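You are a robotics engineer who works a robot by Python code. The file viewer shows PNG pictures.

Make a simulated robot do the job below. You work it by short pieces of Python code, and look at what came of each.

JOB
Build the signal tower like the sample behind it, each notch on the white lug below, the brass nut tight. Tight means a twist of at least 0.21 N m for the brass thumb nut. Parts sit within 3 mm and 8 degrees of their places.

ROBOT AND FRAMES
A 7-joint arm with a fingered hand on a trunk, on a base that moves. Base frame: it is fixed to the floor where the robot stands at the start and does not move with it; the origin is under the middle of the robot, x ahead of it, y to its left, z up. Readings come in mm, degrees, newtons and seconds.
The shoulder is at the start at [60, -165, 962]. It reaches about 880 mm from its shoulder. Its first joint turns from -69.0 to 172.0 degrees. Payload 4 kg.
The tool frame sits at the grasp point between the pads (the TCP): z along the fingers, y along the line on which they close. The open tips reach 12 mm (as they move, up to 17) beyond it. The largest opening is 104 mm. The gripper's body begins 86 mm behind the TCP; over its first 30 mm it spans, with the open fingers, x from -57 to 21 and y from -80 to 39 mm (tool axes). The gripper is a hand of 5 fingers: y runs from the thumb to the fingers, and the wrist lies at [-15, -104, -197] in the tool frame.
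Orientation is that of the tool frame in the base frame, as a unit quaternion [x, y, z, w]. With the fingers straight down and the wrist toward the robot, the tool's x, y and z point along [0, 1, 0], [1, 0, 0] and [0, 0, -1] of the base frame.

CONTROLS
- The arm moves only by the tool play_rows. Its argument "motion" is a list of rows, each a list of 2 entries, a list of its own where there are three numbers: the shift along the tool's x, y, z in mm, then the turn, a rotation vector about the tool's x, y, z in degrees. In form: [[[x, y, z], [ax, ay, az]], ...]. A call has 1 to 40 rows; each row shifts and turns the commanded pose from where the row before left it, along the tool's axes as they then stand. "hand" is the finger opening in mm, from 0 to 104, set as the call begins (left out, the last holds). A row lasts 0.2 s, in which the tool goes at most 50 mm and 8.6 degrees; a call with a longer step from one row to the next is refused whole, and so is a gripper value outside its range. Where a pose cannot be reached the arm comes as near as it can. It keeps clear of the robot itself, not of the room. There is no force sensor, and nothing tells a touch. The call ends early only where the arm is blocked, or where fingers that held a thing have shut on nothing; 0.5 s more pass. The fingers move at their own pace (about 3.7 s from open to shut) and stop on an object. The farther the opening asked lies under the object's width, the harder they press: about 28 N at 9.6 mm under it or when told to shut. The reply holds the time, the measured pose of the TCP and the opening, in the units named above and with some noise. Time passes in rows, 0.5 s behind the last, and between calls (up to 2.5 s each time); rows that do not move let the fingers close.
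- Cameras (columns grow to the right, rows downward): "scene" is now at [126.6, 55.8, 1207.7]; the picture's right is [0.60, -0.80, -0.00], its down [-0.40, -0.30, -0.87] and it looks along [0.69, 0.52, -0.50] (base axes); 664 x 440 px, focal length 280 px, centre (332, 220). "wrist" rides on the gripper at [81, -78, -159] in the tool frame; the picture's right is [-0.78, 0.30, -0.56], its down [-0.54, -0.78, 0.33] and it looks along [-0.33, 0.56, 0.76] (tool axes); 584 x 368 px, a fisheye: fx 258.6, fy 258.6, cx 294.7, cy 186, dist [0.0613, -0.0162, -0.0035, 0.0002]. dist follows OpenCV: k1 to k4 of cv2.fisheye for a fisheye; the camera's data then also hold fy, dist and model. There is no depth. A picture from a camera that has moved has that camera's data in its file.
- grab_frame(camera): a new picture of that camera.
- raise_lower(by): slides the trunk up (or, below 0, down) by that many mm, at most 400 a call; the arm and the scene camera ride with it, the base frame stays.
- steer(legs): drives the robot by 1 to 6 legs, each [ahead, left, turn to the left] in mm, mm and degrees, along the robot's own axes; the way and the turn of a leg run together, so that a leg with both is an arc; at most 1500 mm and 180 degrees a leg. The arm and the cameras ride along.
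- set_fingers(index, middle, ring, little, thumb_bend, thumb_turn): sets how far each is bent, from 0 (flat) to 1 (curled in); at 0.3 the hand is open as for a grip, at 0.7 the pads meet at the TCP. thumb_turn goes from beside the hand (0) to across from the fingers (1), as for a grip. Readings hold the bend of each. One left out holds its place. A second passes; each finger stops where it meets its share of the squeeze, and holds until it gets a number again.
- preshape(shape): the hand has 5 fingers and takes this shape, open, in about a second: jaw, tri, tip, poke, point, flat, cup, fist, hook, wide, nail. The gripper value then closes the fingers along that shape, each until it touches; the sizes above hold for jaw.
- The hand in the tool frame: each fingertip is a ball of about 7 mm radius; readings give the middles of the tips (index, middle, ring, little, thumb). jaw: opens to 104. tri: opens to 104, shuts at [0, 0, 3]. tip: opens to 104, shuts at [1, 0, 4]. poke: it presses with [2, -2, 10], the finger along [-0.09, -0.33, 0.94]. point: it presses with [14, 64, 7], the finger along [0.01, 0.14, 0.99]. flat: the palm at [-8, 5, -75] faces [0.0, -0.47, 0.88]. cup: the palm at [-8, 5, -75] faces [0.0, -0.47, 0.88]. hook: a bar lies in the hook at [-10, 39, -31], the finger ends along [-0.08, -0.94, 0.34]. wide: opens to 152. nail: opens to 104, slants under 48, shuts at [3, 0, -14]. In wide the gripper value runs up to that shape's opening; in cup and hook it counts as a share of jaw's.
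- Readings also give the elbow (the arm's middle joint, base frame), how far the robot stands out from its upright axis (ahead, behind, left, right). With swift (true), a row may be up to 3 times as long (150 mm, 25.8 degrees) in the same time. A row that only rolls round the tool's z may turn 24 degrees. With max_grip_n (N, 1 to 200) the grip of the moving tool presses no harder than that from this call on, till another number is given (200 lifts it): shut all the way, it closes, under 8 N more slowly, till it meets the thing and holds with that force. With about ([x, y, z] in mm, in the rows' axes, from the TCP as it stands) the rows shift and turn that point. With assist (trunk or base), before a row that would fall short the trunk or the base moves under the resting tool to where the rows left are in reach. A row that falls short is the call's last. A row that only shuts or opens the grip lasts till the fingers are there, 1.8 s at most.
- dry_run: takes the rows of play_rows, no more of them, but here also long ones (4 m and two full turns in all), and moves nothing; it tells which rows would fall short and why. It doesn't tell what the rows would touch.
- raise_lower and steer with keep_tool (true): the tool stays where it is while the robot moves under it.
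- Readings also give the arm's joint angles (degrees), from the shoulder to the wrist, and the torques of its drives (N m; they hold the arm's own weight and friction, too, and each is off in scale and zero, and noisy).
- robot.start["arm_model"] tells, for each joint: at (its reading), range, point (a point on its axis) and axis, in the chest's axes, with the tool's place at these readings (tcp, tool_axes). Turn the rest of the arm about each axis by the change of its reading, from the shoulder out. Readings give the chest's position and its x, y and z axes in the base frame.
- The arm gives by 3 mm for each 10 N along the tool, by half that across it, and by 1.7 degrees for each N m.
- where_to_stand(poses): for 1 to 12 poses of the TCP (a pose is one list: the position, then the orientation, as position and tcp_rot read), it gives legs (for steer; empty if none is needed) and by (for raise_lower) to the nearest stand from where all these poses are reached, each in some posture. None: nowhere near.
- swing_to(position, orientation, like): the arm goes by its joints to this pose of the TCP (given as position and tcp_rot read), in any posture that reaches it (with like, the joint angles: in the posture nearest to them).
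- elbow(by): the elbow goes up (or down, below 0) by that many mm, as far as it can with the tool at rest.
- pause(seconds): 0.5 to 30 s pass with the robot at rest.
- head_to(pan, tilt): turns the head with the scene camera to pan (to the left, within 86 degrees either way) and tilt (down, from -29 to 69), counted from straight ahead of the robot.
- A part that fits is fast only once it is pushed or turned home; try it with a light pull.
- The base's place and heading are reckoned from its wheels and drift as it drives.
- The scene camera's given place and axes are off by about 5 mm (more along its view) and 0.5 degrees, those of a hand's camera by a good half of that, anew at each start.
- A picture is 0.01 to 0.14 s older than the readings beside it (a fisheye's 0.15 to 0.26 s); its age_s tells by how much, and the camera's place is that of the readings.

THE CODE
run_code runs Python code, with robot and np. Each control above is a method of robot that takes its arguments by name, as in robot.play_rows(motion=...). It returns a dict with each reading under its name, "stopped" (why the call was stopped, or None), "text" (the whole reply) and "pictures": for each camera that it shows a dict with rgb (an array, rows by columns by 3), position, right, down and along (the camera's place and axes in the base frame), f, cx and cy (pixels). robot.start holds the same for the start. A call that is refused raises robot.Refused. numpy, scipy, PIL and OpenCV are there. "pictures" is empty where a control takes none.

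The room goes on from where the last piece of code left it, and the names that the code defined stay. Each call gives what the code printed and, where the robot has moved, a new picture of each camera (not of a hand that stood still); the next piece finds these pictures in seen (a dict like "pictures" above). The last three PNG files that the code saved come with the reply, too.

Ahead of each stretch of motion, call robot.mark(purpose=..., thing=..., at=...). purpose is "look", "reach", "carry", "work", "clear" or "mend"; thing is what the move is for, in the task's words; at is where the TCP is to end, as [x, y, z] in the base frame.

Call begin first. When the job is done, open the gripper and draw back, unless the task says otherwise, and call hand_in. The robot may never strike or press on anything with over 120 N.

Request:
begin()

```text
The code runs in /workdir/runs/start0.
time: 0.0
position: [257.6, 175.0, 1142.4]
tcp_rot: [0.707, 0.707, -0.001, -0.001]
width: 103.7
shape: jaw
bend: [0.3, 0.3, 0.3, 0.3, 0.3, 0.97]
fingertips: [[5.9, 58.3, 2.7], [-10.5, 59.0, 3.5], [-27.6, 58.7, 0.2], [-42.9, 56.7, -19.7], [0.0, -58.6, 2.9]]
joint angles: [143.4, -3.6, -63.6, 86.7, -73.4, 115.2, -82.0]
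joint torques: [8.1, 6.11, 4.24, -4.64, -0.73, 0.09, 0.0]
elbow: [252.5, -124.7, 1242.2]
trunk travel left (down, up): [-457.0, 453.0]
robot x, y, heading: [2.1, 3.3, -0.1]
stands out: [335.0, 240.0, 240.0, 240.0]
chest position: [1.6, -0.2, 961.9]
chest axes: [[1.0, 0.0, -0.0014], [0.0, 1.0, 0.0003], [0.0014, -0.0003, 1.0]]
head pan, tilt: [36.9, 29.7]
at 0 s; pictures: scene, wrist
```

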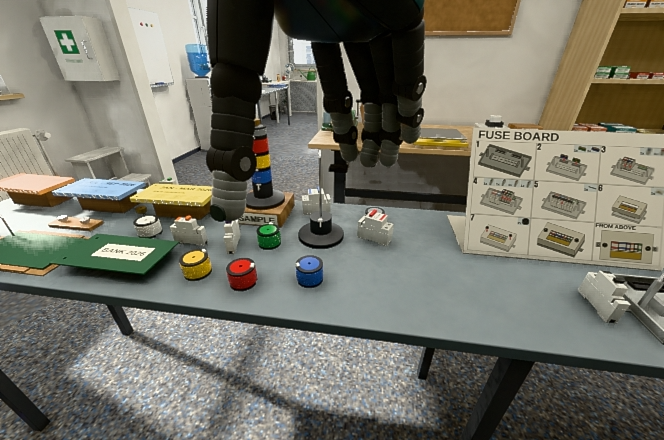

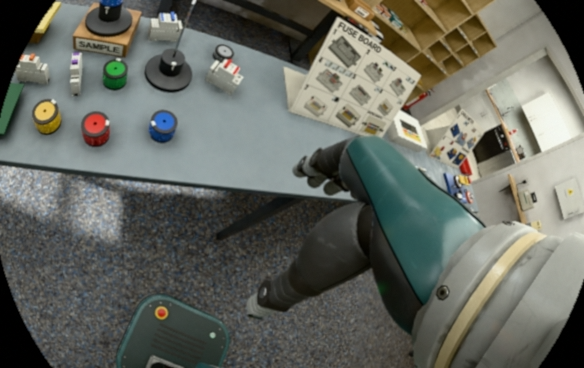

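```python
import cv2, json
from PIL import Image
st=robot.start
print(st.keys())
for k,v in st.items():
    if k not in('pictures',): print(k, v)
for c,p in st['pictures'].items():
    print(c,{k:v for k,v in p.items() if k!='rgb'})
def crop(p,box,s,name):
    im=Image.fromarray(p['rgb'] if isinstance(p,dict) else p).crop(box)
    im=im.resize((int(im.width*s),int(im.height*s)),Image.BICUBIC); im.save(name)
crop(st['pictures']['scene'],(120,100,420,310),4,'a.png')
crop(st['pictures']['wrist'],(0,0,280,170),4,'b.png')
```

```text
dict_keys(['stopped', 'text', 'time', 'position', 'tcp_rot', 'width', 'shape', 'bend', 'fingertips', 'joint angles', 'joint torques', 'elbow', 'trunk travel left (down, up)', 'robot x, y, heading', 'stands out', 'chest position', 'chest axes', 'head pan, tilt', 'pictures', 'arm_model'])
stopped None
text time: 0.0
position: [257.6, 175.0, 1142.4]
tcp_rot: [0.707, 0.707, -0.001, -0.001]
width: 103.7
shape: jaw
bend: [0.3, 0.3, 0.3, 0.3, 0.3, 0.97]
fingertips: [[5.9, 58.3, 2.7], [-10.5, 59.0, 3.5], [-27.6, 58.7, 0.2], [-42.9, 56.7, -19.7], [0.0, -58.6, 2.9]]
joint angles: [143.4, -3.6, -63.6, 86.7, -73.4, 115.2, -82.0]
joint torques: [8.1, 6.11, 4.24, -4.64, -0.73, 0.09, 0.0]
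elbow: [252.5, -124.7, 1242.2]
trunk travel left (down, up): [-457.0, 453.0]
robot x, y, heading: [2.1, 3.3, -0.1]
stands out: [335.0, 240.0, 240.0, 240.0]
chest position: [1.6, -0.2, 961.9]
chest axes: [[1.0, 0.0, -0.0014], [0.0, 1.0, 0.0003], [0.0014, -0.0003, 1.0]]
head pan, tilt: [36.9, 29.7]
time 0.0
position [257.6, 175.0, 1142.4]
tcp_rot [0.707, 0.707, -0.001, -0.001]
width 103.7
shape jaw
bend [0.3, 0.3, 0.3, 0.3, 0.3, 0.97]
fingertips [[5.9, 58.3, 2.7], [-10.5, 59.0, 3.5], [-27.6, 58.7, 0.2], [-42.9, 56.7, -19.7], [0.0, -58.6, 2.9]]
joint angles [143.4, -3.6, -63.6, 86.7, -73.4, 115.2, -82.0]
joint torques [8.1, 6.11, 4.24, -4.64, -0.73, 0.09, 0.0]
elbow [252.5, -124.7, 1242.2]
trunk travel left (down, up) [-457.0, 453.0]
robot x, y, heading [2.1, 3.3, -0.1]
stands out [335.0, 240.0, 240.0, 240.0]
chest position [1.6, -0.2, 961.9]
chest axes [[1.0, 0.0, -0.0014], [0.0, 1.0, 0.0003], [0.0014, -0.0003, 1.0]]
head pan, tilt [36.9, 29.7]
arm_model {'at': [143.43, -3.65, -63.6, 86.74, -73.38, 115.18, -82.03], 'range': [[-66.0, 170.0], [-23.0, 147.0], [-147.0, 147.0], [2.0, 144.0], [-164.0, 164.0], [-115.0, 115.0], [-172.0, 172.0]], 'point': [[58.6, -94.7, 0.0], [58.6, -164.7, 0.0], [119.2, -158.2, 81.9], [252.6, -125.1, 277.2], [228.4, -33.1, 320.0], [150.7, 161.9, 377.3], [183.8, 161.9, 333.4]], 'axis': [[0.0, -1.0, 0.0003], [0.8039, -0.0002, -0.5947], [0.5935, 0.0639, 0.8023], [-0.7032, -0.4436, 0.5556], [-0.357, 0.8961, 0.2636], [-0.7903, -0.1393, -0.5967], [0.6026, 0.0, -0.7981]], 'slides': [False, False, False, False, False, False, False], 'tcp': [255.3, 176.9, 180.2], 'tool_axes': [[-0.0005, 1.0, -0.0003], [1.0, 0.0005, 0.0009], [0.0009, -0.0003, -1.0]]}
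scene {'position': array([ 126.6,   55.8, 1207.7]), 'right': array([ 0.6001, -0.7999, -0.0011]), 'down': array([-0.3975, -0.297 , -0.8682]), 'along': array([ 0.6942,  0.5214, -0.4962]), 'f': 280.3, 'cx': 332.0, 'cy': 220.0, 'age_s': 0.033}
wrist {'position': array([ 179.9,  257.9, 1300.9]), 'right': array([ 0.2971, -0.7762,  0.5561]), 'down': array([-0.7771, -0.535 , -0.3316]), 'along': array([ 0.5548, -0.3337, -0.7621]), 'f': 258.6, 'cx': 294.7, 'cy': 186.0, 'fy': 258.6, 'dist': array([ 0.0613, -0.0162, -0.0035,  0.0002]), 'model': 'fisheye', 'age_s': 0.168}
at 0 s; pictures: a.png, b.png
```

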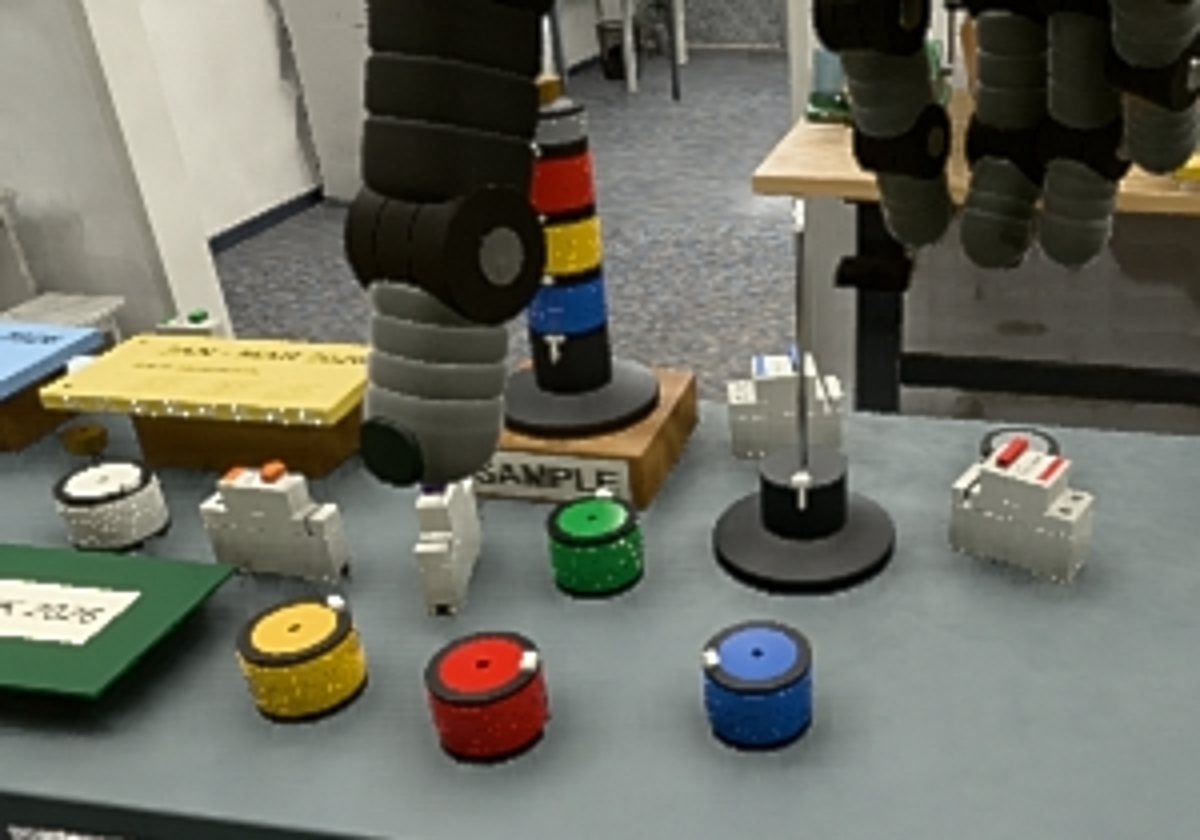

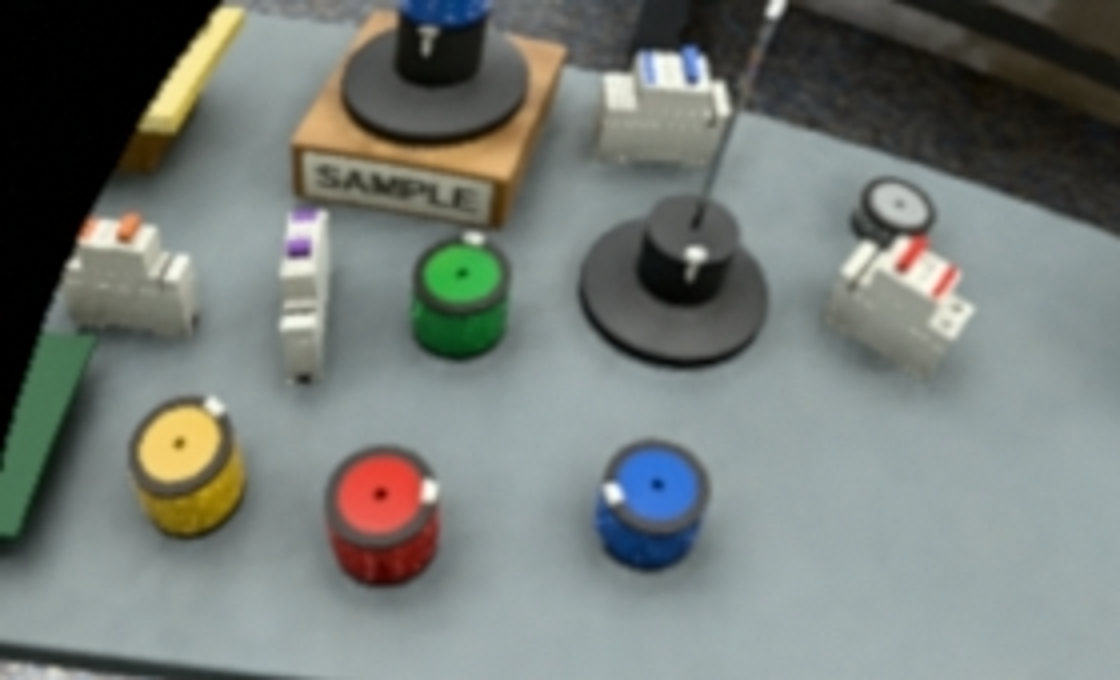

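```python
from scipy.spatial.transform import Rotation as Rot
def ray(p,u,v):
    if p.get('model')=='fisheye':
        K=np.array([[p['f'],0,p['cx']],[0,p['fy'],p['cy']],[0,0,1.]])
        xy=cv2.fisheye.undistortPoints(np.array([[[u,v]]],float),K,np.array(p['dist'],float))[0,0]
    else: xy=np.array([(u-p['cx'])/p['f'],(v-p['cy'])/p['f']])
    d=p['right']*xy[0]+p['down']*xy[1]+p['along']
    return np.array(p['position'],float),d/np.linalg.norm(d)
def proj(p,P):
    P=np.atleast_2d(P)-p['position']
    x,y,z=P@p['right'],P@p['down'],P@p['along']
    if p.get('model')=='fisheye':
        r=np.hypot(x,y); th=np.arctan2(r,z); k=p['dist']
        td=th*(1+k[0]*th**2+k[1]*th**4+k[2]*th**6+k[3]*th**8)
        return np.stack([p['cx']+p['f']*td*x/np.maximum(r,1e-9),p['cy']+p['fy']*td*y/np.maximum(r,1e-9)],-1)
    return np.stack([p['cx']+p['f']*x/z,p['cy']+p['f']*y/z],-1)
def tri(*rs):
    A=np.zeros((3,3));b=np.zeros(3)
    for o,d in rs:
        M=np.eye(3)-np.outer(d,d);A+=M;b+=M@o
    P=np.linalg.solve(A,b)
    return P,[round(float(np.linalg.norm(np.cross(P-o,d))),1) for o,d in rs]
def onz(p,u,v,z):
    o,d=ray(p,u,v); return o+d*(z-o[2])/d[2]
S0=st['pictures']['scene'];W0=st['pictures']['wrist']
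np.set_printoptions(precision=1,suppress=True)
sc=lambda x,y:(120+x/4-.5,100+y/4-.5); wc=lambda x,y:(x/4-.5,y/4-.5)
pts={'blue':((757,653),(657,485)),'red':((483,664),(381,493)),'yellow':((294,628),(180,443)),'green':((591,518),(462,273)),'rodfoot':((803,465),(695,224)),'baselug':((801,480),(695,254)),'rodtop':((799,200),(778,2)),'cap':((1020,443),(898,204)),'samplelug':((554,342),(428,35))}
for k,(a,b) in pts.items(): print(k,*tri(ray(S0,*sc(*a)),ray(W0,*wc(*b))))
def avg(cam,n=6):
    fs=[robot.grab_frame(camera=cam) for i in range(n)]
    ps=[f['pictures'][cam] for f in fs]
    p=dict(ps[-1]); p['rgb']=np.mean([q['rgb'].astype(float) for q in ps],0).round().astype(np.uint8)
    for k in('position','right','down','along'): p[k]=np.mean([q[k] for q in ps],0)
    p['rd']=fs[-1]
    return p
S0a=avg('scene');W0a=avg('wrist')
print(S0a['rd']['text'])
crop(S0a,(120,190,280,300),7,'a.png')
crop(S0a,(220,105,340,255),7,'b.png')
```

```text
blue [466.3 373.4 839.9] [1.6, 1.6]
red [374.1 476.3 843.4] [0.3, 0.3]
yellow [330.7 574.8 848.4] [0.5, 0.5]
green [500.5 537.2 845.7] [1.0, 1.0]
rodfoot [613.8 461.4 857.3] [1.8, 1.8]
baselug [590.1 444.2 862.5] [2.3, 2.3]
rodtop [ 591.6  446.  1033.9] [6.6, 6.6]
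cap [778.9 394.2 823.1] [4.2, 4.2]
samplelug [569.7 642.  912.1] [2.4, 2.4]
taken
at 0 s; pictures: a.png, b.png
```

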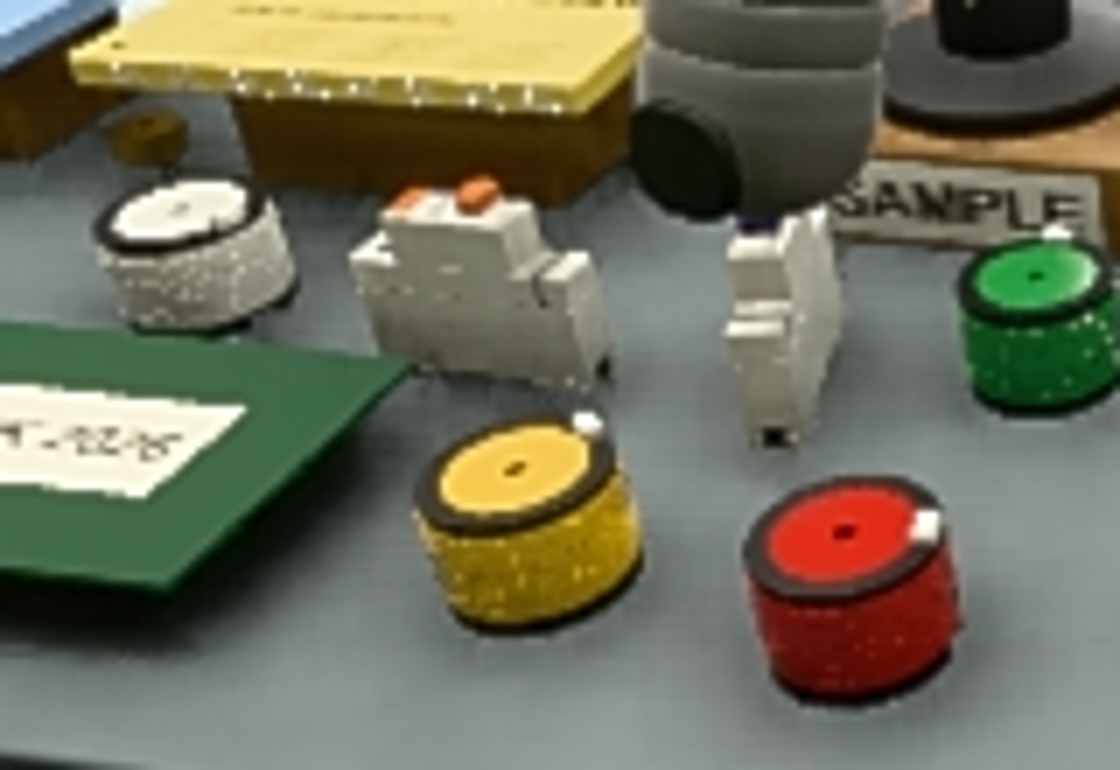

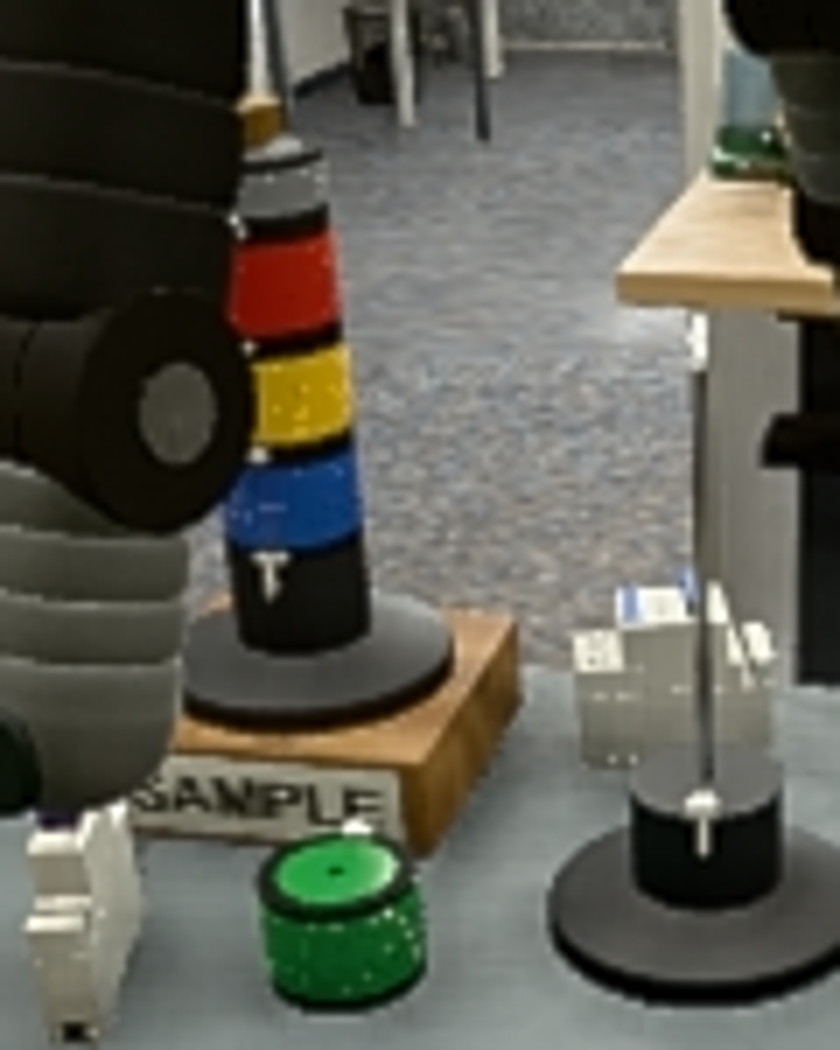

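```python
for z in (800,805):
    print('z',z)
    for k,uv in {'edgeL':(0,283),'edgeM':(332,323),'edgeR':(663,365),'backM':(400,207),'nut':(141.3,212),'white':(148,232),'bluebase':(309.5,280)}.items():
        print(k,onz(S0,*uv,z))
print('legs floor',onz(S0,425,378,0),onz(S0,128,333,0),onz(S0,42,428,0), onz(W0,219,237,0))
crop(S0a,(0,0,664,440),2,'a.png')
crop(W0a,(0,0,584,368),2,'b.png')
# top view mosaic
def topview(p,z,x0,x1,y0,y1,s=2):
    xs=np.arange(x1,x0,-1/s);ys=np.arange(y1,y0,-1/s)
    X,Y=np.meshgrid(xs,ys,indexing='ij')
    uv=proj(p,np.stack([X.ravel(),Y.ravel(),np.full(X.size,z)],-1)).astype(np.float32)
    return cv2.remap(p['rgb'],uv[:,0].reshape(X.shape),uv[:,1].reshape(X.shape),cv2.INTER_CUBIC)
Image.fromarray(topview(S0a,803,0,1100,-200,1100,.8)).save('c.png')
```

```text
z 800
edgeL [ 64.  884.2 800. ]
edgeM [400.7 262.  800. ]
edgeR [ 642.2 -192.6  800. ]
backM [893.6 360.7 800. ]
nut [384.1 986.2 800. ]
white [343.4 847.1 800. ]
bluebase [462.  367.9 800. ]
z 805
edgeL [ 64.8 874.  805. ]
edgeM [397.4 259.4 805. ]
edgeR [ 635.9 -189.6  805. ]
backM [884.2 356.9 805. ]
nut [380.9 974.8 805. ]
white [340.7 837.4 805. ]
bluebase [457.8 364.1 805. ]
legs floor [946.4 164.3   0. ] [ 265.5 1461.2    0. ] [-108.3 1252.1    0. ] [578.7 -12.7   0. ]
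at 0 s; pictures: a.png, b.png, c.png
```

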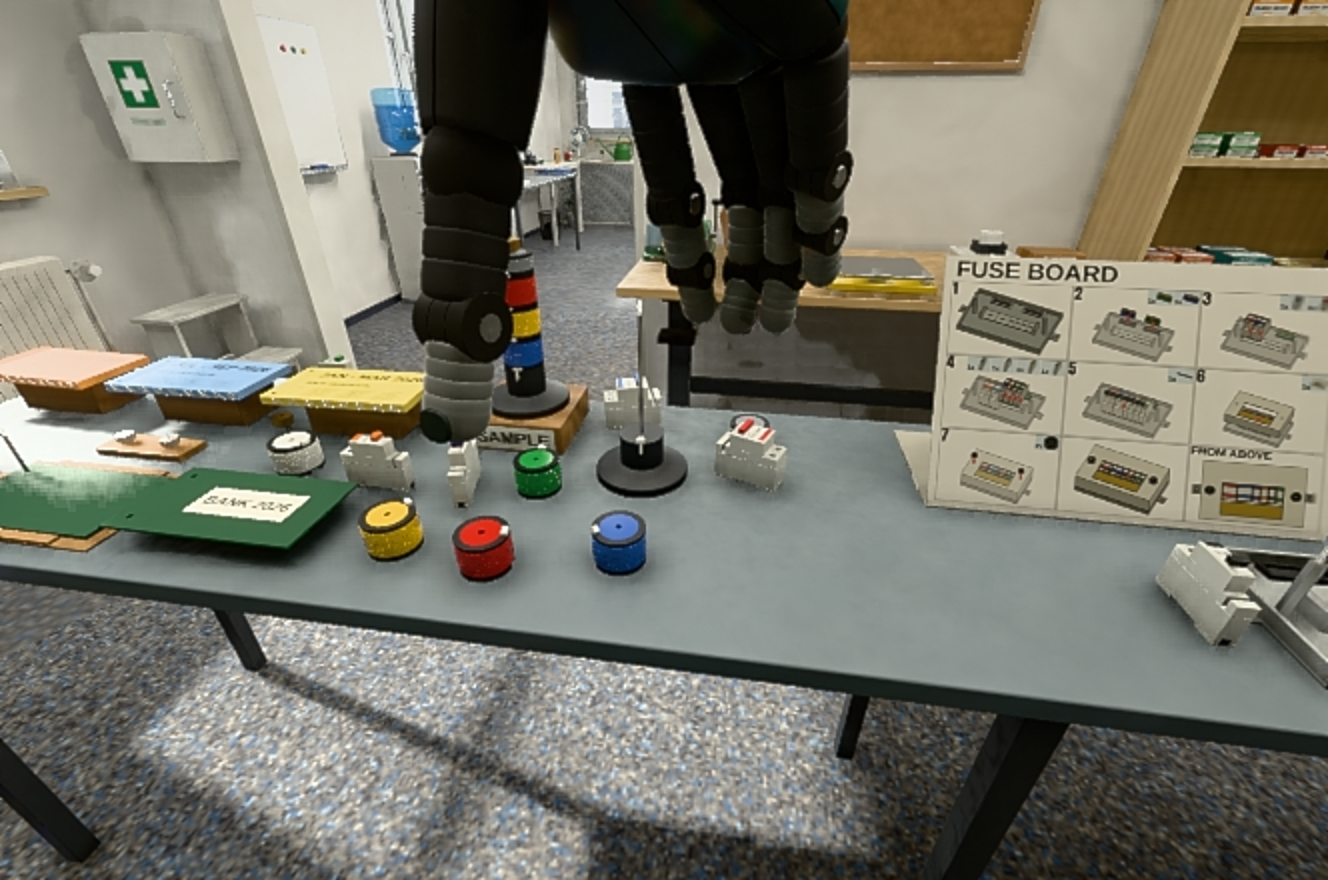

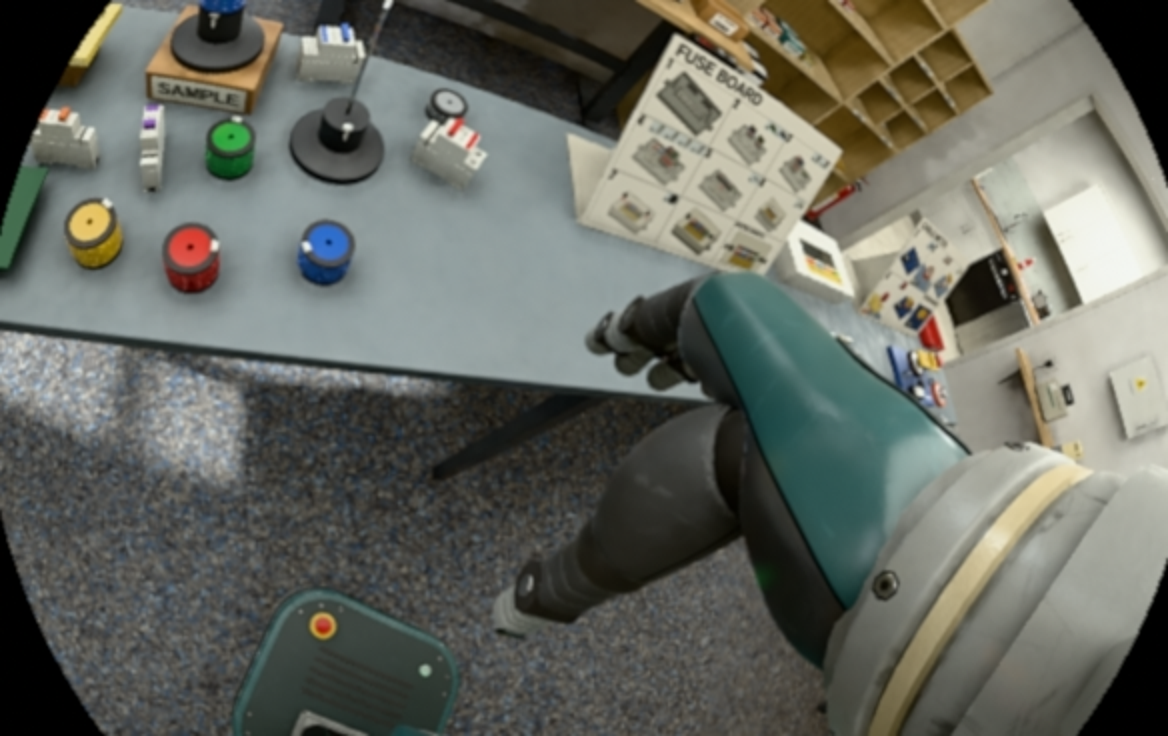

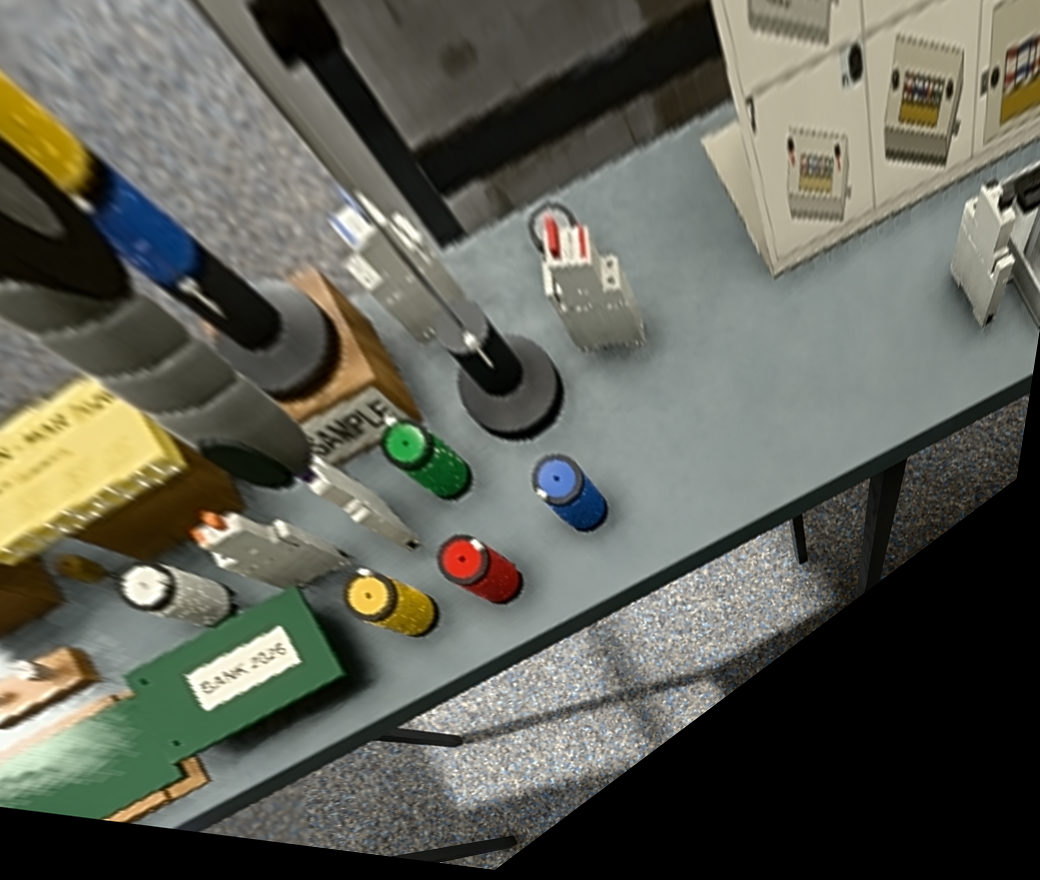

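```python
from scipy.optimize import least_squares
for uv in [(165,296),(195,309),(220,322)]:
    o,d=ray(W0,*uv); print('front',o+d*(337-o[0])/d[0])
for uv in [(128,315),(119,345)]:
    o,d=ray(W0,*uv); print('left',[o+d*(z-o[2])/d[2] for z in (200,300)])
for uv in [(153,356),(190,365),(205,364)]:
    o,d=ray(W0,*uv); print('col',[o+d*(z-o[2])/d[2] for z in (300,600,900)])
TH=np.radians(28.2); U=np.array([np.cos(TH),np.sin(TH),0]);V=np.array([-np.sin(TH),np.cos(TH),0]);Z=np.array([0,0,1.])
uvz=lambda P:np.array([P@U,P@V,P[2]])
c7=lambda x,y:(120+x/7-.5,190+y/7-.5)
for z in(815,825,835): print('nut top',uvz(onz(S0,*c7(148,120),z)))
print('nut foot',uvz(onz(S0,*c7(170,178),803)))
for z in(850,865,880): print('yellow folder corner',uvz(onz(S0,*c7(68,55),z)),uvz(onz(S0,*c7(578,88),z)))
print('box foot',uvz(onz(S0,*c7(258,175),803)),uvz(onz(S0,*c7(560,210),803)))
for a,b in [((743,555),(945,520)),((415,490),(615,455))]:
    print(np.linalg.norm(onz(S0,*c7(*a),843)-onz(S0,*c7(*b),843)))
crop(W0a,(100,280,260,368),6,'a.png')
crop(W0a,(195,30,255,100),12,'b.png')
```

```text
front [   337.   -2618.  -22592.5]
front [   337.   -3070.7 -12527.2]
front [   337.  -13643.9 -38411.8]
left [array([ 52.8, 223.3, 200. ]), array([ 64.3, 226.5, 300. ])]
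left [array([-70.9, 208.1, 200. ]), array([-48.1, 212.6, 300. ])]
col [array([-32.4,  89.6, 300. ]), array([ 31.2, 140.1, 600. ]), array([ 94.9, 190.5, 900. ])]
col [array([-12.8, -47.1, 300. ]), array([ 45. ,  44.3, 600. ]), array([102.7, 135.7, 900. ])]
col [array([ 10.4, -99.2, 300. ]), array([ 61.2,   7.9, 600. ]), array([112. , 114.9, 900. ])]
nut top [811.3 689.7 815. ]
nut top [794.1 671.9 825. ]
nut top [777.  654.1 835. ]
nut foot [783.9 661.3 803. ]
yellow folder corner [801.3 706.5 850. ] [804.  472.4 850. ]
yellow folder corner [773.5 676.4 865. ] [776.1 452.2 865. ]
yellow folder corner [745.7 646.3 880. ] [748.2 431.9 880. ]
box foot [792.  625.7 803. ] [783.1 479.8 803. ]
56.512193482922285
56.21550595131253
at 0 s; pictures: a.png, b.png
```

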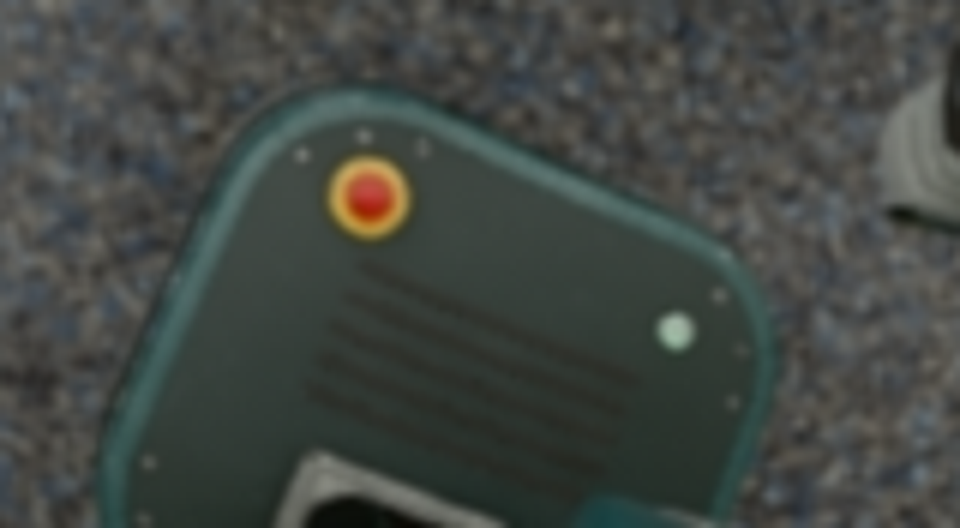

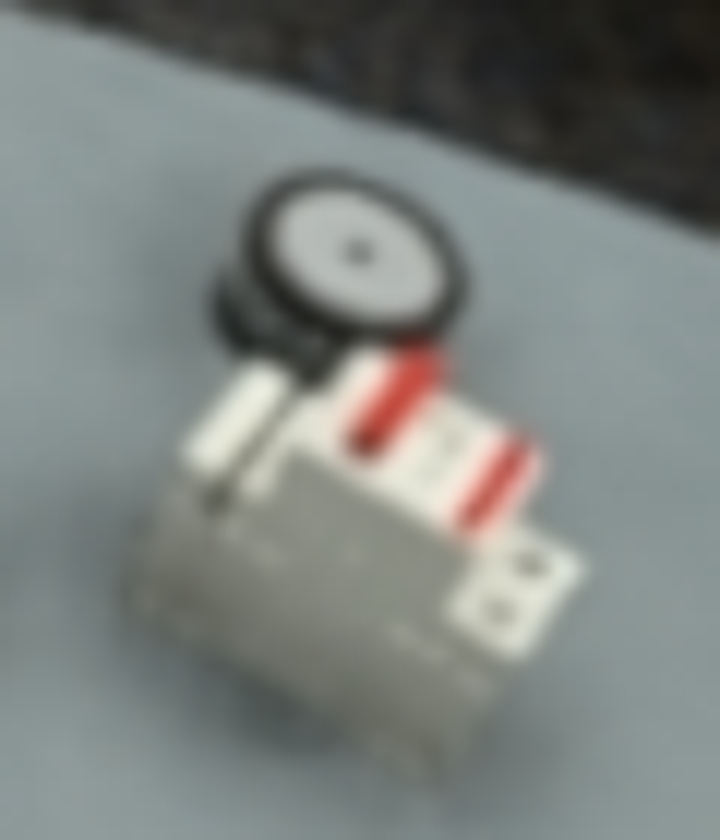

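```python
AM=st['arm_model']; q0=np.array(AM['at']); QR=np.array(AM['range']); PT=np.array(AM['point']); AX=np.array(AM['axis']); AX/=np.linalg.norm(AX,axis=1)[:,None]
T0=np.array(AM['tcp']); R0=Rot.from_matrix(np.array(AM['tool_axes']).T).as_matrix()
def rodr(a,t):
    K=np.array([[0,-a[2],a[1]],[a[2],0,-a[0]],[-a[1],a[0],0]]); return np.eye(3)+np.sin(t)*K+(1-np.cos(t))*K@K
def fk(q,full=False):
    R=np.eye(3);t=np.zeros(3);ps=[];axs=[]
    for i in range(7):
        ps.append(R@PT[i]+t);axs.append(R@AX[i])
        Ri=rodr(AX[i],np.radians(q[i]-q0[i])); t=t+R@(PT[i]-Ri@PT[i]); R=R@Ri
    if full: return R@T0+t,R@R0,np.array(ps),np.array(axs)
    return R@T0+t,R@R0
def ik(P,R,q,it=60,w=0.03):
    q=np.array(q,float);mid=QR.mean(1);half=(QR[:,1]-QR[:,0])/2
    for k in range(it):
        p,r,ps,axs=fk(q,True)
        e=np.r_[(P-p)/300,Rot.from_matrix(R@r.T).as_rotvec()]
        J=np.vstack([np.cross(axs,p-ps).T/300,axs.T])
        Jp=J.T@np.linalg.inv(J@J.T+1e-3*np.eye(6))
        n=np.linalg.norm(e); e=e*min(1,.4/max(n,1e-9))
        g=-((q-mid)/half)**5*(w*8 if k<it-6 else 0)
        q=np.clip(q+np.degrees(Jp@e+(np.eye(7)-Jp@J)@g),QR[:,0],QR[:,1])
    p,r=fk(q); return q,np.linalg.norm(P-p)+np.degrees(np.linalg.norm(Rot.from_matrix(R@r.T).as_rotvec()))
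Rz=lambda d:rodr(Z,np.radians(d))
RD=np.array([[0,1,0],[1,0,0],[0,0,-1.]]).T
def Rtool(psi,al):
    # psi: azimuth of tool y in base frame; al: lean about tool y so that world-up = (sin al,0,-cos al) in tool
    return Rz(psi)@RD@rodr([0,1,0],np.radians(al))
print(Rtool(0,35).T@Z)
def P_(u,v,z): return U*u+V*v+Z*z
def chestf(stand,P,R):
    u,v,h,z=stand; Rc=Rz(h+28.2); return Rc.T@(P-P_(u,v,z)),Rc.T@R
def sweep(stand,P,al,psis):
    out={}
    for seq in ([p for p in psis if p>=0],[p for p in psis if p<=0][::-1]):
        q=q0
        for ps in seq:
            q2,e=ik(*chestf(stand,P,Rtool(ps+28.2,al)),q,40)
            out[ps]='%4d'%np.min(np.minimum(q2-QR[:,0],QR[:,1]-q2)) if e<1.5 else '   x'
            q=q2
    return ''.join(out[p] for p in psis)
psis=list(range(-160,221,20))
for stand in [(230,380,0,1112),(230,380,0,1212)]:
    print(stand); print(' '*10+''.join('%4d'%p for p in psis))
    for k,P,al in [('blue',P_(587,108,828),35),('red',P_(555,242,828),35),('yel',P_(564,350,828),35),('towlo',P_(748,115,885),35),('towhi',P_(748,115,1080),35),('cap',P_(872,-21,820),0),('nut',P_(780,657,825),0),('nuttop',P_(748,115,1050),0)]:
        print('%-10s'%k+sweep(stand,P,al,psis))
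```

```text
[ 0.6  0.  -0.8]
(230, 380, 0, 1112)
          -160-140-120-100 -80 -60 -40 -20   0  20  40  60  80 100 120 140 160 180 200 220
blue         9   9   6   x   x   x   x   6   2   x   x   x   x   x   x   x   x   x   x   x
red         16  17  12   2   x   x   x   x   x   6   x   x   x   x   x   x   x   x   x   x
yel         15  15  15  13   8   x   x   x   x   2  12   x   x   x   x   x   x   x   x   x
towlo        5   8  10  12  16  11  17  25  17   x   x   x   x   x   x   x   x   x   x   8
towhi        x   1   4   7  12  16  20  28  28   5   x   x   x   x   x   x   x   x   x   x
cap          x   x  16  23  31  37  36  42   9   x   x   x   x   x   x   x   x   x   x   x
nut          x   x   x   x   x   x   x   x   5  11  15   9   x   x   x   x   x   x   x   x
nuttop       x   x   0   4   7  11  17  26  30   9   x   x   x   x   x   x   x   x   x   x
(230, 380, 0, 1212)
          -160-140-120-100 -80 -60 -40 -20   0  20  40  60  80 100 120 140 160 180 200 220
blue         x   x   x   x   x   x   x   8  27   9   1   x   x   x   x   x   x   x   x   x
red         16  16  11   5   x   x   x   4  10  18   x   x   x   x   x   x   x   x   x   x
yel          x   x   x   x   x   x   x   x   x  14  11   x   x   x   x   x   x   x   x   x
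towlo        8  11  13  16   5   x   6  28   8   x   x   x   x   x   x   x   x   x   x   x
towhi        0   5   8   9  14  12  16  24  22   0   x   x   x   x   x   x   x   x   x   0
cap          x   x   x  32  40  33  30  38   9   x   x   x   x   x   x   x   x   x   x   x
nut          x   x   x   x   x   x   x   x   2   8  12   6   x   x   x   x   x   x   x   x
nuttop       1   3   6   9  12  16  23  24  26  11   x   x   x   x   x   x   x   x   x   x
at 0 s; pictures: none, as the robot has not moved
```

```python
SH=PT[1];WR=PT[5];WT=R0.T@(WR-T0);print(WT)
q4s=np.linspace(2,144,600);w4=np.array([PT[3]+rodr(AX[3],np.radians(a-q0[3]))@(WR-PT[3])-SH for a in q4s]);d4=np.linalg.norm(w4,axis=1);i0=d4.argmax();print(d4.max(),d4.min(),q4s[i0])
def sp1(a,p,q):
    p=p-a*(p@a);q=q-a*(q@a);return np.arctan2(a@np.cross(p,q),p@q)
def dec3(R,a,b,c):
    # R=R(a)R(b)R(c)
    t=R@c; A=a@c-(a@b)*(b@c);B=a@np.cross(b,c);C=a@t-(a@b)*(b@c);r=np.hypot(A,B)
    out=[]
    for s in(1,-1):
        t2=np.arctan2(B,A)+s*np.arccos(np.clip(C/r,-1,1));R2=rodr(b,t2)
        t1=sp1(a,R2@c,t);M=(rodr(a,t1)@R2).T@R;t3=sp1(c,b,M@b);out.append(np.degrees([t1,t2,t3]))
    return out
wrap=lambda a:(a+180)%360-180
def ikall(P,R,step=10):
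    w=P+R@WT-SH;d=np.linalg.norm(w)
    if d>d4.max() or d<d4.min(): return []
    q4=np.interp(-d,-d4[i0:],q4s[i0:]);R4=rodr(AX[3],np.radians(q4-q0[3]));w0=PT[3]+R4@(WR-PT[3])-SH
    wh=w/d;w0h=w0/np.linalg.norm(w0);e0=PT[3]-SH;e0p=e0-w0h*(e0@w0h);e0p/=np.linalg.norm(e0p)
    up=Z-wh*wh[2];up/=np.linalg.norm(up);rt=np.cross(wh,up);res=[]
    for ph in range(-60,221,step):
        ep=up*np.cos(np.radians(ph))+rt*np.sin(np.radians(ph))
        Rs=np.c_[wh,ep,np.cross(wh,ep)]@np.c_[w0h,e0p,np.cross(w0h,e0p)].T
        for a in dec3(Rs,*AX[:3]):
            a=wrap(a+q0[:3])
            if (a<QR[:3,0]).any() or (a>QR[:3,1]).any(): continue
            for b in dec3((Rs@R4).T@R@R0.T,*AX[4:]):
                q=np.r_[a,q4,wrap(b+q0[4:])];m=np.min(np.minimum(q-QR[:,0],QR[:,1]-q))
                if m>0: res.append((m,ph,q,SH+Rs@e0))
    return res
def table(stand,items,psis=range(-180,180,20)):
    print(stand); print(' '*10+''.join('%4d'%p for p in psis))
    for k,P,al in items:
        rs=[ikall(*chestf(stand,P,Rtool(p+28.2,al))) for p in psis]
        for sg in(1,-1):
            b=[max([x for x in r if x[2][5]*sg>0],key=lambda x:x[0],default=None) for r in rs]
            if sg>0:
                print('%-10s'%k+''.join('%4d'%x[0] if x else '   x' for x in b))
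                print('%-10s'%'  swiv'+''.join('%4d'%x[1] if x else '   x' for x in b))
                print('%-10s'%'  q5'+''.join('%4d'%x[2][4] if x else '   x' for x in b))
                print('%-10s'%'  q7'+''.join('%4d'%x[2][6] if x else '   x' for x in b))
items=[('blue',P_(587,108,828),35),('red',P_(555,242,828),35),('yel',P_(564,350,828),35),('towlo',P_(748,115,885),35),('towhi',P_(748,115,1080),35),('cap',P_(872,-21,820),0),('nut',P_(780,657,825),0),('nuttop',P_(748,115,1050),0)]
for stand in [(230,380,0,1062),(230,380,0,1212)]: table(stand,items)
```

```text
[ -15.  -104.4 -197.2]
661.2339705641003 242.75610277914893 6.978297161936561
(230, 380, 0, 1062)
          -180-160-140-120-100 -80 -60 -40 -20   0  20  40  60  80 100 120 140 160
blue        10   9   9   3   x   x   x   x   3  13  24  33  36  29  21  15  12  12
  swiv      60  60  60  60   x   x   x   x -60 -50  40  60  80  80  70  70  60  60
  q5       -64 -75 -88-104   x   x   x   x 124 104  14 -22 -41 -42 -39 -44 -46 -55
  q7        70  63  55  46   x   x   x   x  74  62 107 130 135 124 109  99  85  77
red         17  15  17   8   x   x   x   x   x   x   3  12  22  29  35  27  22  20
  swiv      60  50  50  40   x   x   x   x   x   x -50  40  50  80  80  70  70  60
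  q5       -51 -55 -66 -75   x   x   x   x   x   x 105  18 -11 -44 -43 -39 -43 -44
  q7        85  74  70  63   x   x   x   x   x   x  53 101 120 140 130 114 106  93
yel         19  19  17  15  14   4   x   x   x   x   x   8  10  25  32  33  27  23
  swiv      50  50  50  50  50  30   x   x   x   x   x  50  50  70  80  80  70  60
  q5       -38 -47 -56 -67 -80 -90   x   x   x   x   x  21  -4 -35 -42 -42 -38 -36
  q7        83  76  69  63  58  53   x   x   x   x   x 110 126 143 139 128 112  97
towlo        3   5  10  10  12  14  12  16  24  22  24  23  30  17   4   x   x   4
  swiv      40  50  50  60  60  60  50  60  50 110  50  80  80  60  50   x   x -40
  q5       -54 -72 -83-102-115-129-140-141-133 -89  -1 -35 -33 -19 -19   x   x  15
  q7        40  35  27  17   5  -8 -15 -43 -62-149 138 148 133 111  94   x   x  12
towhi        1   x   3   7  12  21  21  24  32  32  16  18  17   x   x   x   x   x
  swiv     -40   x  40  50  60  70  70  70  80 120 -30  70  70   x   x   x   x   x
  q5        -2   x -70 -84 -96-104-102 -91 -74 -80  74 -16 -15   x   x   x   x   x
  q7       -10   x   7  -2 -16 -34 -53 -80-116-139 110 153 139   x   x   x   x   x
cap          x   x   x  20  21  30  37  42  41  20  24  45  33   x   x   x   x   x
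  swiv       x   x   x -60  60  70  80  80  80 -50 -60  80  70   x   x   x   x   x
  q5         x   x   x  24 -98-112-122-121-113 102 106 -53 -34   x   x   x   x   x
  q7         x   x   x -81 -61 -72 -89-106-130  93  83 125  96   x   x   x   x   x
nut          x   x   x   x   x   x   x   x   x   6  12  17   9  15  11   x   x   x
  swiv       x   x   x   x   x   x   x   x   x  90  90  90  70  70  90   x   x   x
  q5         x   x   x   x   x   x   x   x   x-129-126-118 -86 -59 -62   x   x   x
  q7         x   x   x   x   x   x   x   x   x -94-111-133-162 156 127   x   x   x
nuttop       x   6   3   0   8  11  14  20  27  33   9  17  29  28  19   9   1   x
  swiv       x -40 -40  50  50  60  70  80  80  90 -30  60  90  90  80  70  50   x
  q5         x  10   4 -65 -72 -84 -94 -99 -95 -91  70 -35 -51 -44 -33 -27 -18   x
  q7         x -48 -64 -32 -46 -59 -75 -94-114-138  92 150 142 121  99  77  51   x
(230, 380, 0, 1212)
          -180-160-140-120-100 -80 -60 -40 -20   0  20  40  60  80 100 120 140 160
blue        16  14  11  15  11   7   0  11  18  27  36  43  52  40  30  22  20  18
  swiv      60  60  60 190 160 140  70 140  40  40  60  70  70  70  70  70  60  60
  q5       -77 -90-105 122 143 155 163-151 132  78 -27 -41 -41 -44 -49 -56 -57 -67
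  q7        69  65  60 -61 -55 -59 -21-135  -4  39 128 128 118 109 100  92  81  74
red         19  16  13  10  14   7   3   2   4  10  18  20  35  41  42  32  28  24
  swiv      70  70  70  70 200 170 110  70  60  90  70  70  70  80  80  80  70  70
  q5       -71 -80 -91-104 115 135 160 157 151-153-111 -57 -47 -55 -55 -58 -56 -62
  q7        86  80  75  69 -57 -51 -19 -15 -30-112-149 151 134 130 120 111  99  92
yel         20  16  14  12  10  17  11   6   2   8  14  23  22  31  39  38  28  26
  swiv      70  60  60  60  60 200 170 130 110 160 100  70  70  80  80  80  80  70
  q5       -62 -64 -74 -86-100 115 136 156 161-154-144-106 -51 -54 -51 -52 -56 -54
  q7        88  78  72  68  63 -61 -57 -43 -51-147-120-148 149 140 128 117 108  95
towlo       10  11  13  16  18  14   x   8  32  15  24  38  38  22   8   1   4   8
  swiv      50  50  60  60 180 190   x 130 100 -60  70  70  70  60  50  40 -40 -50
  q5       -67 -79 -99-114 135 147   x-155-129 127 -32 -28 -29 -25 -25 -27  32  28
  q7        44  39  33  26 -80-106   x-103-113  88 147 131 118 101  84  67  35  15
towhi        1   3   8   8  13  14  12  16  24  25  22  20  27  14   1   x   x   4
  swiv      40  40  50  50  60  60  50  50  60 120  50  80  80  60  50   x   x -40
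  q5       -53 -63 -81 -93-110-122-130-134 -97 -92  -1 -33 -31 -17 -17   x   x  13
  q7        39  30  24  14   1 -13 -22 -40 -99-146 142 151 136 113  96   x   x  11
cap          x   x   x   x  33  37  36  34  38  21  31  38   x   x   x   x   x   x
  swiv       x   x   x   x  70  70  70  70  70 -60 150  70   x   x   x   x   x   x
  q5         x   x   x   x-112-120-127-129-123 122-128 -39   x   x   x   x   x   x
  q7         x   x   x   x -60 -68 -79 -95-119  88 140 107   x   x   x   x   x   x
nut          x   x   x   x   x   x   x   x   x   4  10  14   7  12   3   x   x   x
  swiv       x   x   x   x   x   x   x   x   x 110 110 110  70 100 100   x   x   x
  q5         x   x   x   x   x   x   x   x   x-152-149-139 -92 -88 -68   x   x   x
  q7         x   x   x   x   x   x   x   x   x -98-116-140-164 149 111   x   x   x
nuttop       7   8   8   8  13  14  22  25  24  26  13  18  31  40  32  23  14   8
  swiv      50  50  50  50  60  60  70  80  80  70  70  50  90  90  80  70  60  60
  q5       -41 -51 -61 -70 -86 -95-108-117-116-106 -87 -35 -64 -54 -43 -35 -32 -40
  q7        18   4  -8 -21 -32 -45 -62 -83-103-124-158 142 140 117  94  73  53  38
at 0 s; pictures: none, as the robot has not moved
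```

```python
def table(stand,items,psis=range(-80,221,20),sgs=(1,-1)):
    print(stand); print(' '*10+''.join('%9d'%p for p in psis))
    for k,P,al in items:
        rs=[ikall(*chestf(stand,P,Rtool(p+28.2,al))) for p in psis]
        for sg in sgs:
            b=[max([x for x in r if x[2][5]*sg>0 and 30<=x[1]<=180 and x[3][2]+stand[3]>930],key=lambda x:x[0],default=None) for r in rs]
            print('%-8s%2d'%(k,sg)+''.join('%5d/%3d'%x[:2] if x else '        x' for x in b))
for stand in [(240,400,20,1162),(240,420,0,1162),(240,360,25,1212)]: table(stand,items)
```

```text
(240, 400, 20, 1162)
                -80      -60      -40      -20        0       20       40       60       80      100      120      140      160      180      200      220
blue     1        x        x    5/ 30   13/ 30   23/ 30   31/ 30   35/ 40   42/ 50   44/ 50   37/ 50   20/ 70   15/ 70   12/ 70    9/ 70    7/ 70    3/ 70
blue    -1        x        x    5/ 50   13/120   23/ 30   20/120   23/120   21/ 70   22/ 60   28/ 60   20/ 70   15/ 70   12/ 70    9/ 70    7/ 70    3/ 70
red      1        x        x        x        x    2/ 30    9/ 30   16/ 30   23/ 30   28/ 40   32/ 70   30/ 80   27/ 70   25/ 70   21/ 70   17/ 70   12/ 70
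red     -1        x        x        x        x    2/ 40    9/ 30   16/ 60   23/ 60   28/100   32/ 70   30/ 80   27/ 70   25/ 70   21/ 70   17/ 70   12/ 70
yel      1    2/ 60        x        x        x        x    1/ 30    9/ 30   17/ 50   24/ 70   30/ 80   35/ 80   31/ 80   26/ 70   24/ 70   20/ 70   16/ 70
yel     -1    2/ 60        x        x        x        x    1/ 30    9/ 30   17/ 70   24/ 70   30/ 80   35/ 80   31/ 80   26/ 70   24/ 70   20/ 70   16/ 70
towlo    1    9/ 30    1/100   15/110   24/ 30   35/ 50   40/ 50   47/ 60   33/ 80   22/ 70   14/ 60    7/ 60    5/ 60    5/ 60    6/ 60    8/ 60   10/ 40
towlo   -1    9/ 30    9/ 60   15/ 60   24/ 30   35/130   38/120   36/100   29/ 90   19/ 70   14/ 60    7/ 60    5/ 60    5/ 60    6/ 60    8/ 60   10/ 40
towhi    1    5/ 50    6/ 50   11/ 60   21/ 80   22/140   21/ 60   30/ 60   27/ 50   14/ 40    4/ 30        x        x    2/ 30    2/ 40    6/ 40    7/ 50
towhi   -1    5/ 50    6/ 50   11/ 60   21/ 80   32/110   39/110   29/100   19/ 90    7/ 70    0/ 50        x        x    2/ 30    2/ 40    6/ 40    7/ 50
cap      1   35/ 70   31/ 70   31/ 80   43/ 70   26/ 30   31/150   55/ 70   38/ 70        x        x        x        x        x        x        x   18/ 50
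cap     -1   35/ 70   44/ 80   57/ 80   55/110   55/120   58/110   54/100   38/ 90        x        x        x        x        x        x        x   18/ 50
nut      1    7/ 80   13/ 70   19/ 70   26/ 80   32/ 80   31/ 70   32/ 80   31/ 70   11/140   37/ 80   38/ 90   29/ 90        x        x        x        x
nut     -1    7/ 80   13/ 70   19/ 70   26/ 80   33/ 80   41/ 90   45/100   48/ 90   48/ 90   44/ 90   38/ 90   29/ 90        x        x        x        x
nuttop   1   20/ 60   20/ 60   17/ 60   17/ 60   20/ 70    6/ 40   21/ 70   36/ 90   39/ 80   31/ 70   24/ 50   17/ 40   13/ 40   11/ 40   11/ 40   10/ 40
nuttop  -1   20/ 60   20/ 60   17/ 60   17/ 60   20/ 70   25/ 80   33/ 90   40/ 90   33/ 90   23/ 80   17/ 70   13/ 60   10/ 50    7/ 50        x    6/ 40
(240, 420, 0, 1162)
                -80      -60      -40      -20        0       20       40       60       80      100      120      140      160      180      200      220
blue     1        x        x    7/ 30   16/ 30   26/ 30   36/ 40   43/ 70   45/ 70   33/ 70   24/ 70   17/ 60   17/ 60   16/ 60   14/ 60   12/ 60    8/ 60
blue    -1        x    1/ 30    7/ 50   16/ 60   26/ 30   36/120   41/100   35/ 90   28/ 80   24/ 70   17/ 60   17/ 60   16/ 60   14/ 60   12/ 60    8/ 60
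red      1        x        x        x        x    5/ 30   14/ 30   23/ 70   30/ 80   37/ 80   36/ 80   28/ 70   26/ 70   20/ 70   16/ 70   15/ 60   13/ 60
red     -1        x        x        x        x    5/ 50   14/ 30   23/ 70   30/ 80   37/ 90   36/ 80   28/ 70   26/ 70   20/ 70   16/ 70   15/ 60   13/ 60
yel      1    7/ 60        x        x        x    0/110    7/ 80    3/ 30   22/ 70   30/ 80   41/ 80   36/ 80   28/ 70   24/ 70   19/ 60   19/ 60   18/ 60
yel     -1    7/ 60        x        x        x    0/ 70    7/ 70   16/ 70   25/ 80   34/ 80   41/ 90   35/ 80   28/ 70   24/ 70   19/ 60   19/ 60   18/ 60
towlo    1   13/ 70    4/ 80   19/120   31/ 80   23/ 40   24/ 70   34/ 80   32/ 70   17/ 60    6/ 50    1/ 40    3/ 40    4/ 50    8/ 50    9/ 50   11/ 60
towlo   -1   18/ 90   17/ 80   22/ 60   31/ 80   43/ 80   49/110   39/100   26/ 90   15/ 70    6/ 50    1/ 40    3/ 40    4/ 50    8/ 50    9/ 50   11/ 60
towhi    1   15/ 60   14/ 50   19/ 60   28/ 70   22/130   21/ 50   25/ 60   19/ 80    6/ 60        x        x        x        x        x    0/ 40    6/ 50
towhi   -1   15/ 60   14/ 50   19/ 60   28/ 70   40/ 90   39/110   30/100   16/ 90    4/ 70        x        x        x        x        x    0/ 40    6/ 50
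cap      1   35/ 80   34/ 70   34/ 80   38/ 80   11/160   32/150   38/ 70        x        x        x        x        x        x        x        x        x
cap     -1   35/ 80   46/ 80   55/ 90   67/ 90   65/ 90   55/ 90   38/ 90        x        x        x        x        x        x        x        x        x
nut      1        x        x        x    6/100   13/100   19/100   23/100   17/ 60   17/ 60   18/100    8/100        x        x        x        x        x
nut     -1        x        x        x    6/100   13/100   19/100   23/100   25/100   23/100   18/100    8/100        x        x        x        x        x
nuttop   1   13/ 60   20/ 70   26/ 70   26/ 70   28/ 70    9/ 40   25/ 60   36/ 90   34/ 90   25/ 80   16/ 70    9/ 60    3/ 50    2/ 50    3/ 50    5/ 50
nuttop  -1   13/ 60   20/ 70   26/ 70   26/ 70   28/ 70   34/ 80   41/100   39/100   33/ 90   23/ 80   16/ 70    9/ 60    3/ 50    2/ 50        x    5/ 50
(240, 360, 25, 1212)
                -80      -60      -40      -20        0       20       40       60       80      100      120      140      160      180      200      220
blue     1    1/ 70        x    8/120    5/ 30   15/ 30   26/ 30   39/ 30   44/ 40   48/ 40   31/ 50   33/ 60   21/ 70   18/ 70   15/ 70   11/ 70    9/ 60
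blue    -1    1/ 40    3/110    8/120   15/120   23/130   28/130   25/120   24/110   21/100   26/ 80   33/ 60   21/ 70   18/ 70   15/ 70   11/ 70    9/ 60
red      1    1/170        x        x    1/100    3/150   12/ 30   18/ 30   24/ 30   30/100   34/ 70   36/ 70   34/ 70   29/ 70   25/ 70   21/ 70   17/ 70
red     -1    1/170        x        x    1/100    5/110   12/120   18/ 30   24/120   30/100   34/ 70   36/ 70   34/ 70   29/ 70   25/ 70   21/ 70   17/ 70
yel      1    7/ 70    0/ 70    1/120        x    1/ 50    6/ 50   13/ 70   16/ 60   28/ 70   34/ 80   40/ 80   37/ 80   28/ 80   25/ 70   23/ 70   20/ 70
yel     -1    7/ 70    0/ 70    1/120        x    1/ 50    6/ 50   13/ 60   20/ 70   28/ 70   34/ 80   40/ 80   37/ 80   28/ 80   25/ 70   23/ 70   20/ 70
towlo    1   11/ 30        x   11/130   23/ 30   34/ 30   42/ 50   48/ 50   43/ 70   29/ 70   21/ 60   14/ 60   10/ 60   10/ 60   10/ 60   12/ 60    9/ 60
towlo   -1   11/ 30   10/ 70   15/ 60   23/ 60   34/ 30   38/130   38/110   35/ 90   25/ 80   19/ 60   14/ 60   10/ 60   10/ 60   10/ 60   12/ 60    9/ 60
towhi    1    0/ 30    0/ 40    5/ 50   14/ 70   23/130   22/ 60   30/ 60   36/ 60   24/ 40   14/ 30    8/ 30    7/ 30    7/ 30    8/ 40    9/ 40   10/ 50
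towhi   -1    0/ 60    0/ 40    5/ 50   14/ 70   25/130   31/100   34/100   23/ 90   16/ 80    8/ 60    4/ 50    7/ 30    7/ 30    8/ 40    9/ 40   10/ 50
cap      1   37/ 70   30/ 70   26/ 70   31/ 60   31/ 40   35/ 50   60/ 60   45/ 60   24/ 50        x        x        x        x        x        x   22/ 50
cap     -1   38/ 70   49/ 70   56/ 70   55/ 60   54/130   53/120   54/100   45/100   24/ 80        x        x        x        x        x        x   22/ 50
nut      1        x   10/100   19/ 90   25/ 90   29/ 80   29/ 70   29/ 70   33/ 80   21/160   39/ 80   36/ 90   22/ 60        x        x        x        x
nut     -1        x   10/100   19/ 90   25/ 90   33/ 90   39/100   44/100   46/100   46/ 90   43/ 90   36/ 90   22/ 80        x        x        x        x
nuttop   1   21/ 60   15/ 50   11/ 50   11/ 50   13/ 50   11/ 80   20/ 60   33/ 80   41/ 90   38/ 70   32/ 60   25/ 50   19/ 40   17/ 40   15/ 40   15/ 50
nuttop  -1   21/ 60   15/ 50   11/ 50   11/ 50   13/ 50   18/ 60   25/ 70   33/ 80   38/ 90   29/ 90   23/ 80   17/ 70   17/ 50   14/ 50    6/ 60    3/ 30
at 0 s; pictures: none, as the robot has not moved
```

```python
a=topview(W0a,0,-500,700,-300,1100,.6)
def tv(P): return (int((1100-P[1])*.6),int((700-P[0])*.6))
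C=P_(240,370,0);pts=np.array([tv(C+Rz(46)@np.array([x,y,0])) for x,y in[(240,240),(240,-240),(-240,-240),(-240,240)]])
cv2.polylines(a,[pts],True,(255,0,0),2);Image.fromarray(a).save('a.png')
```

```text
at 0 s; pictures: a.png
```

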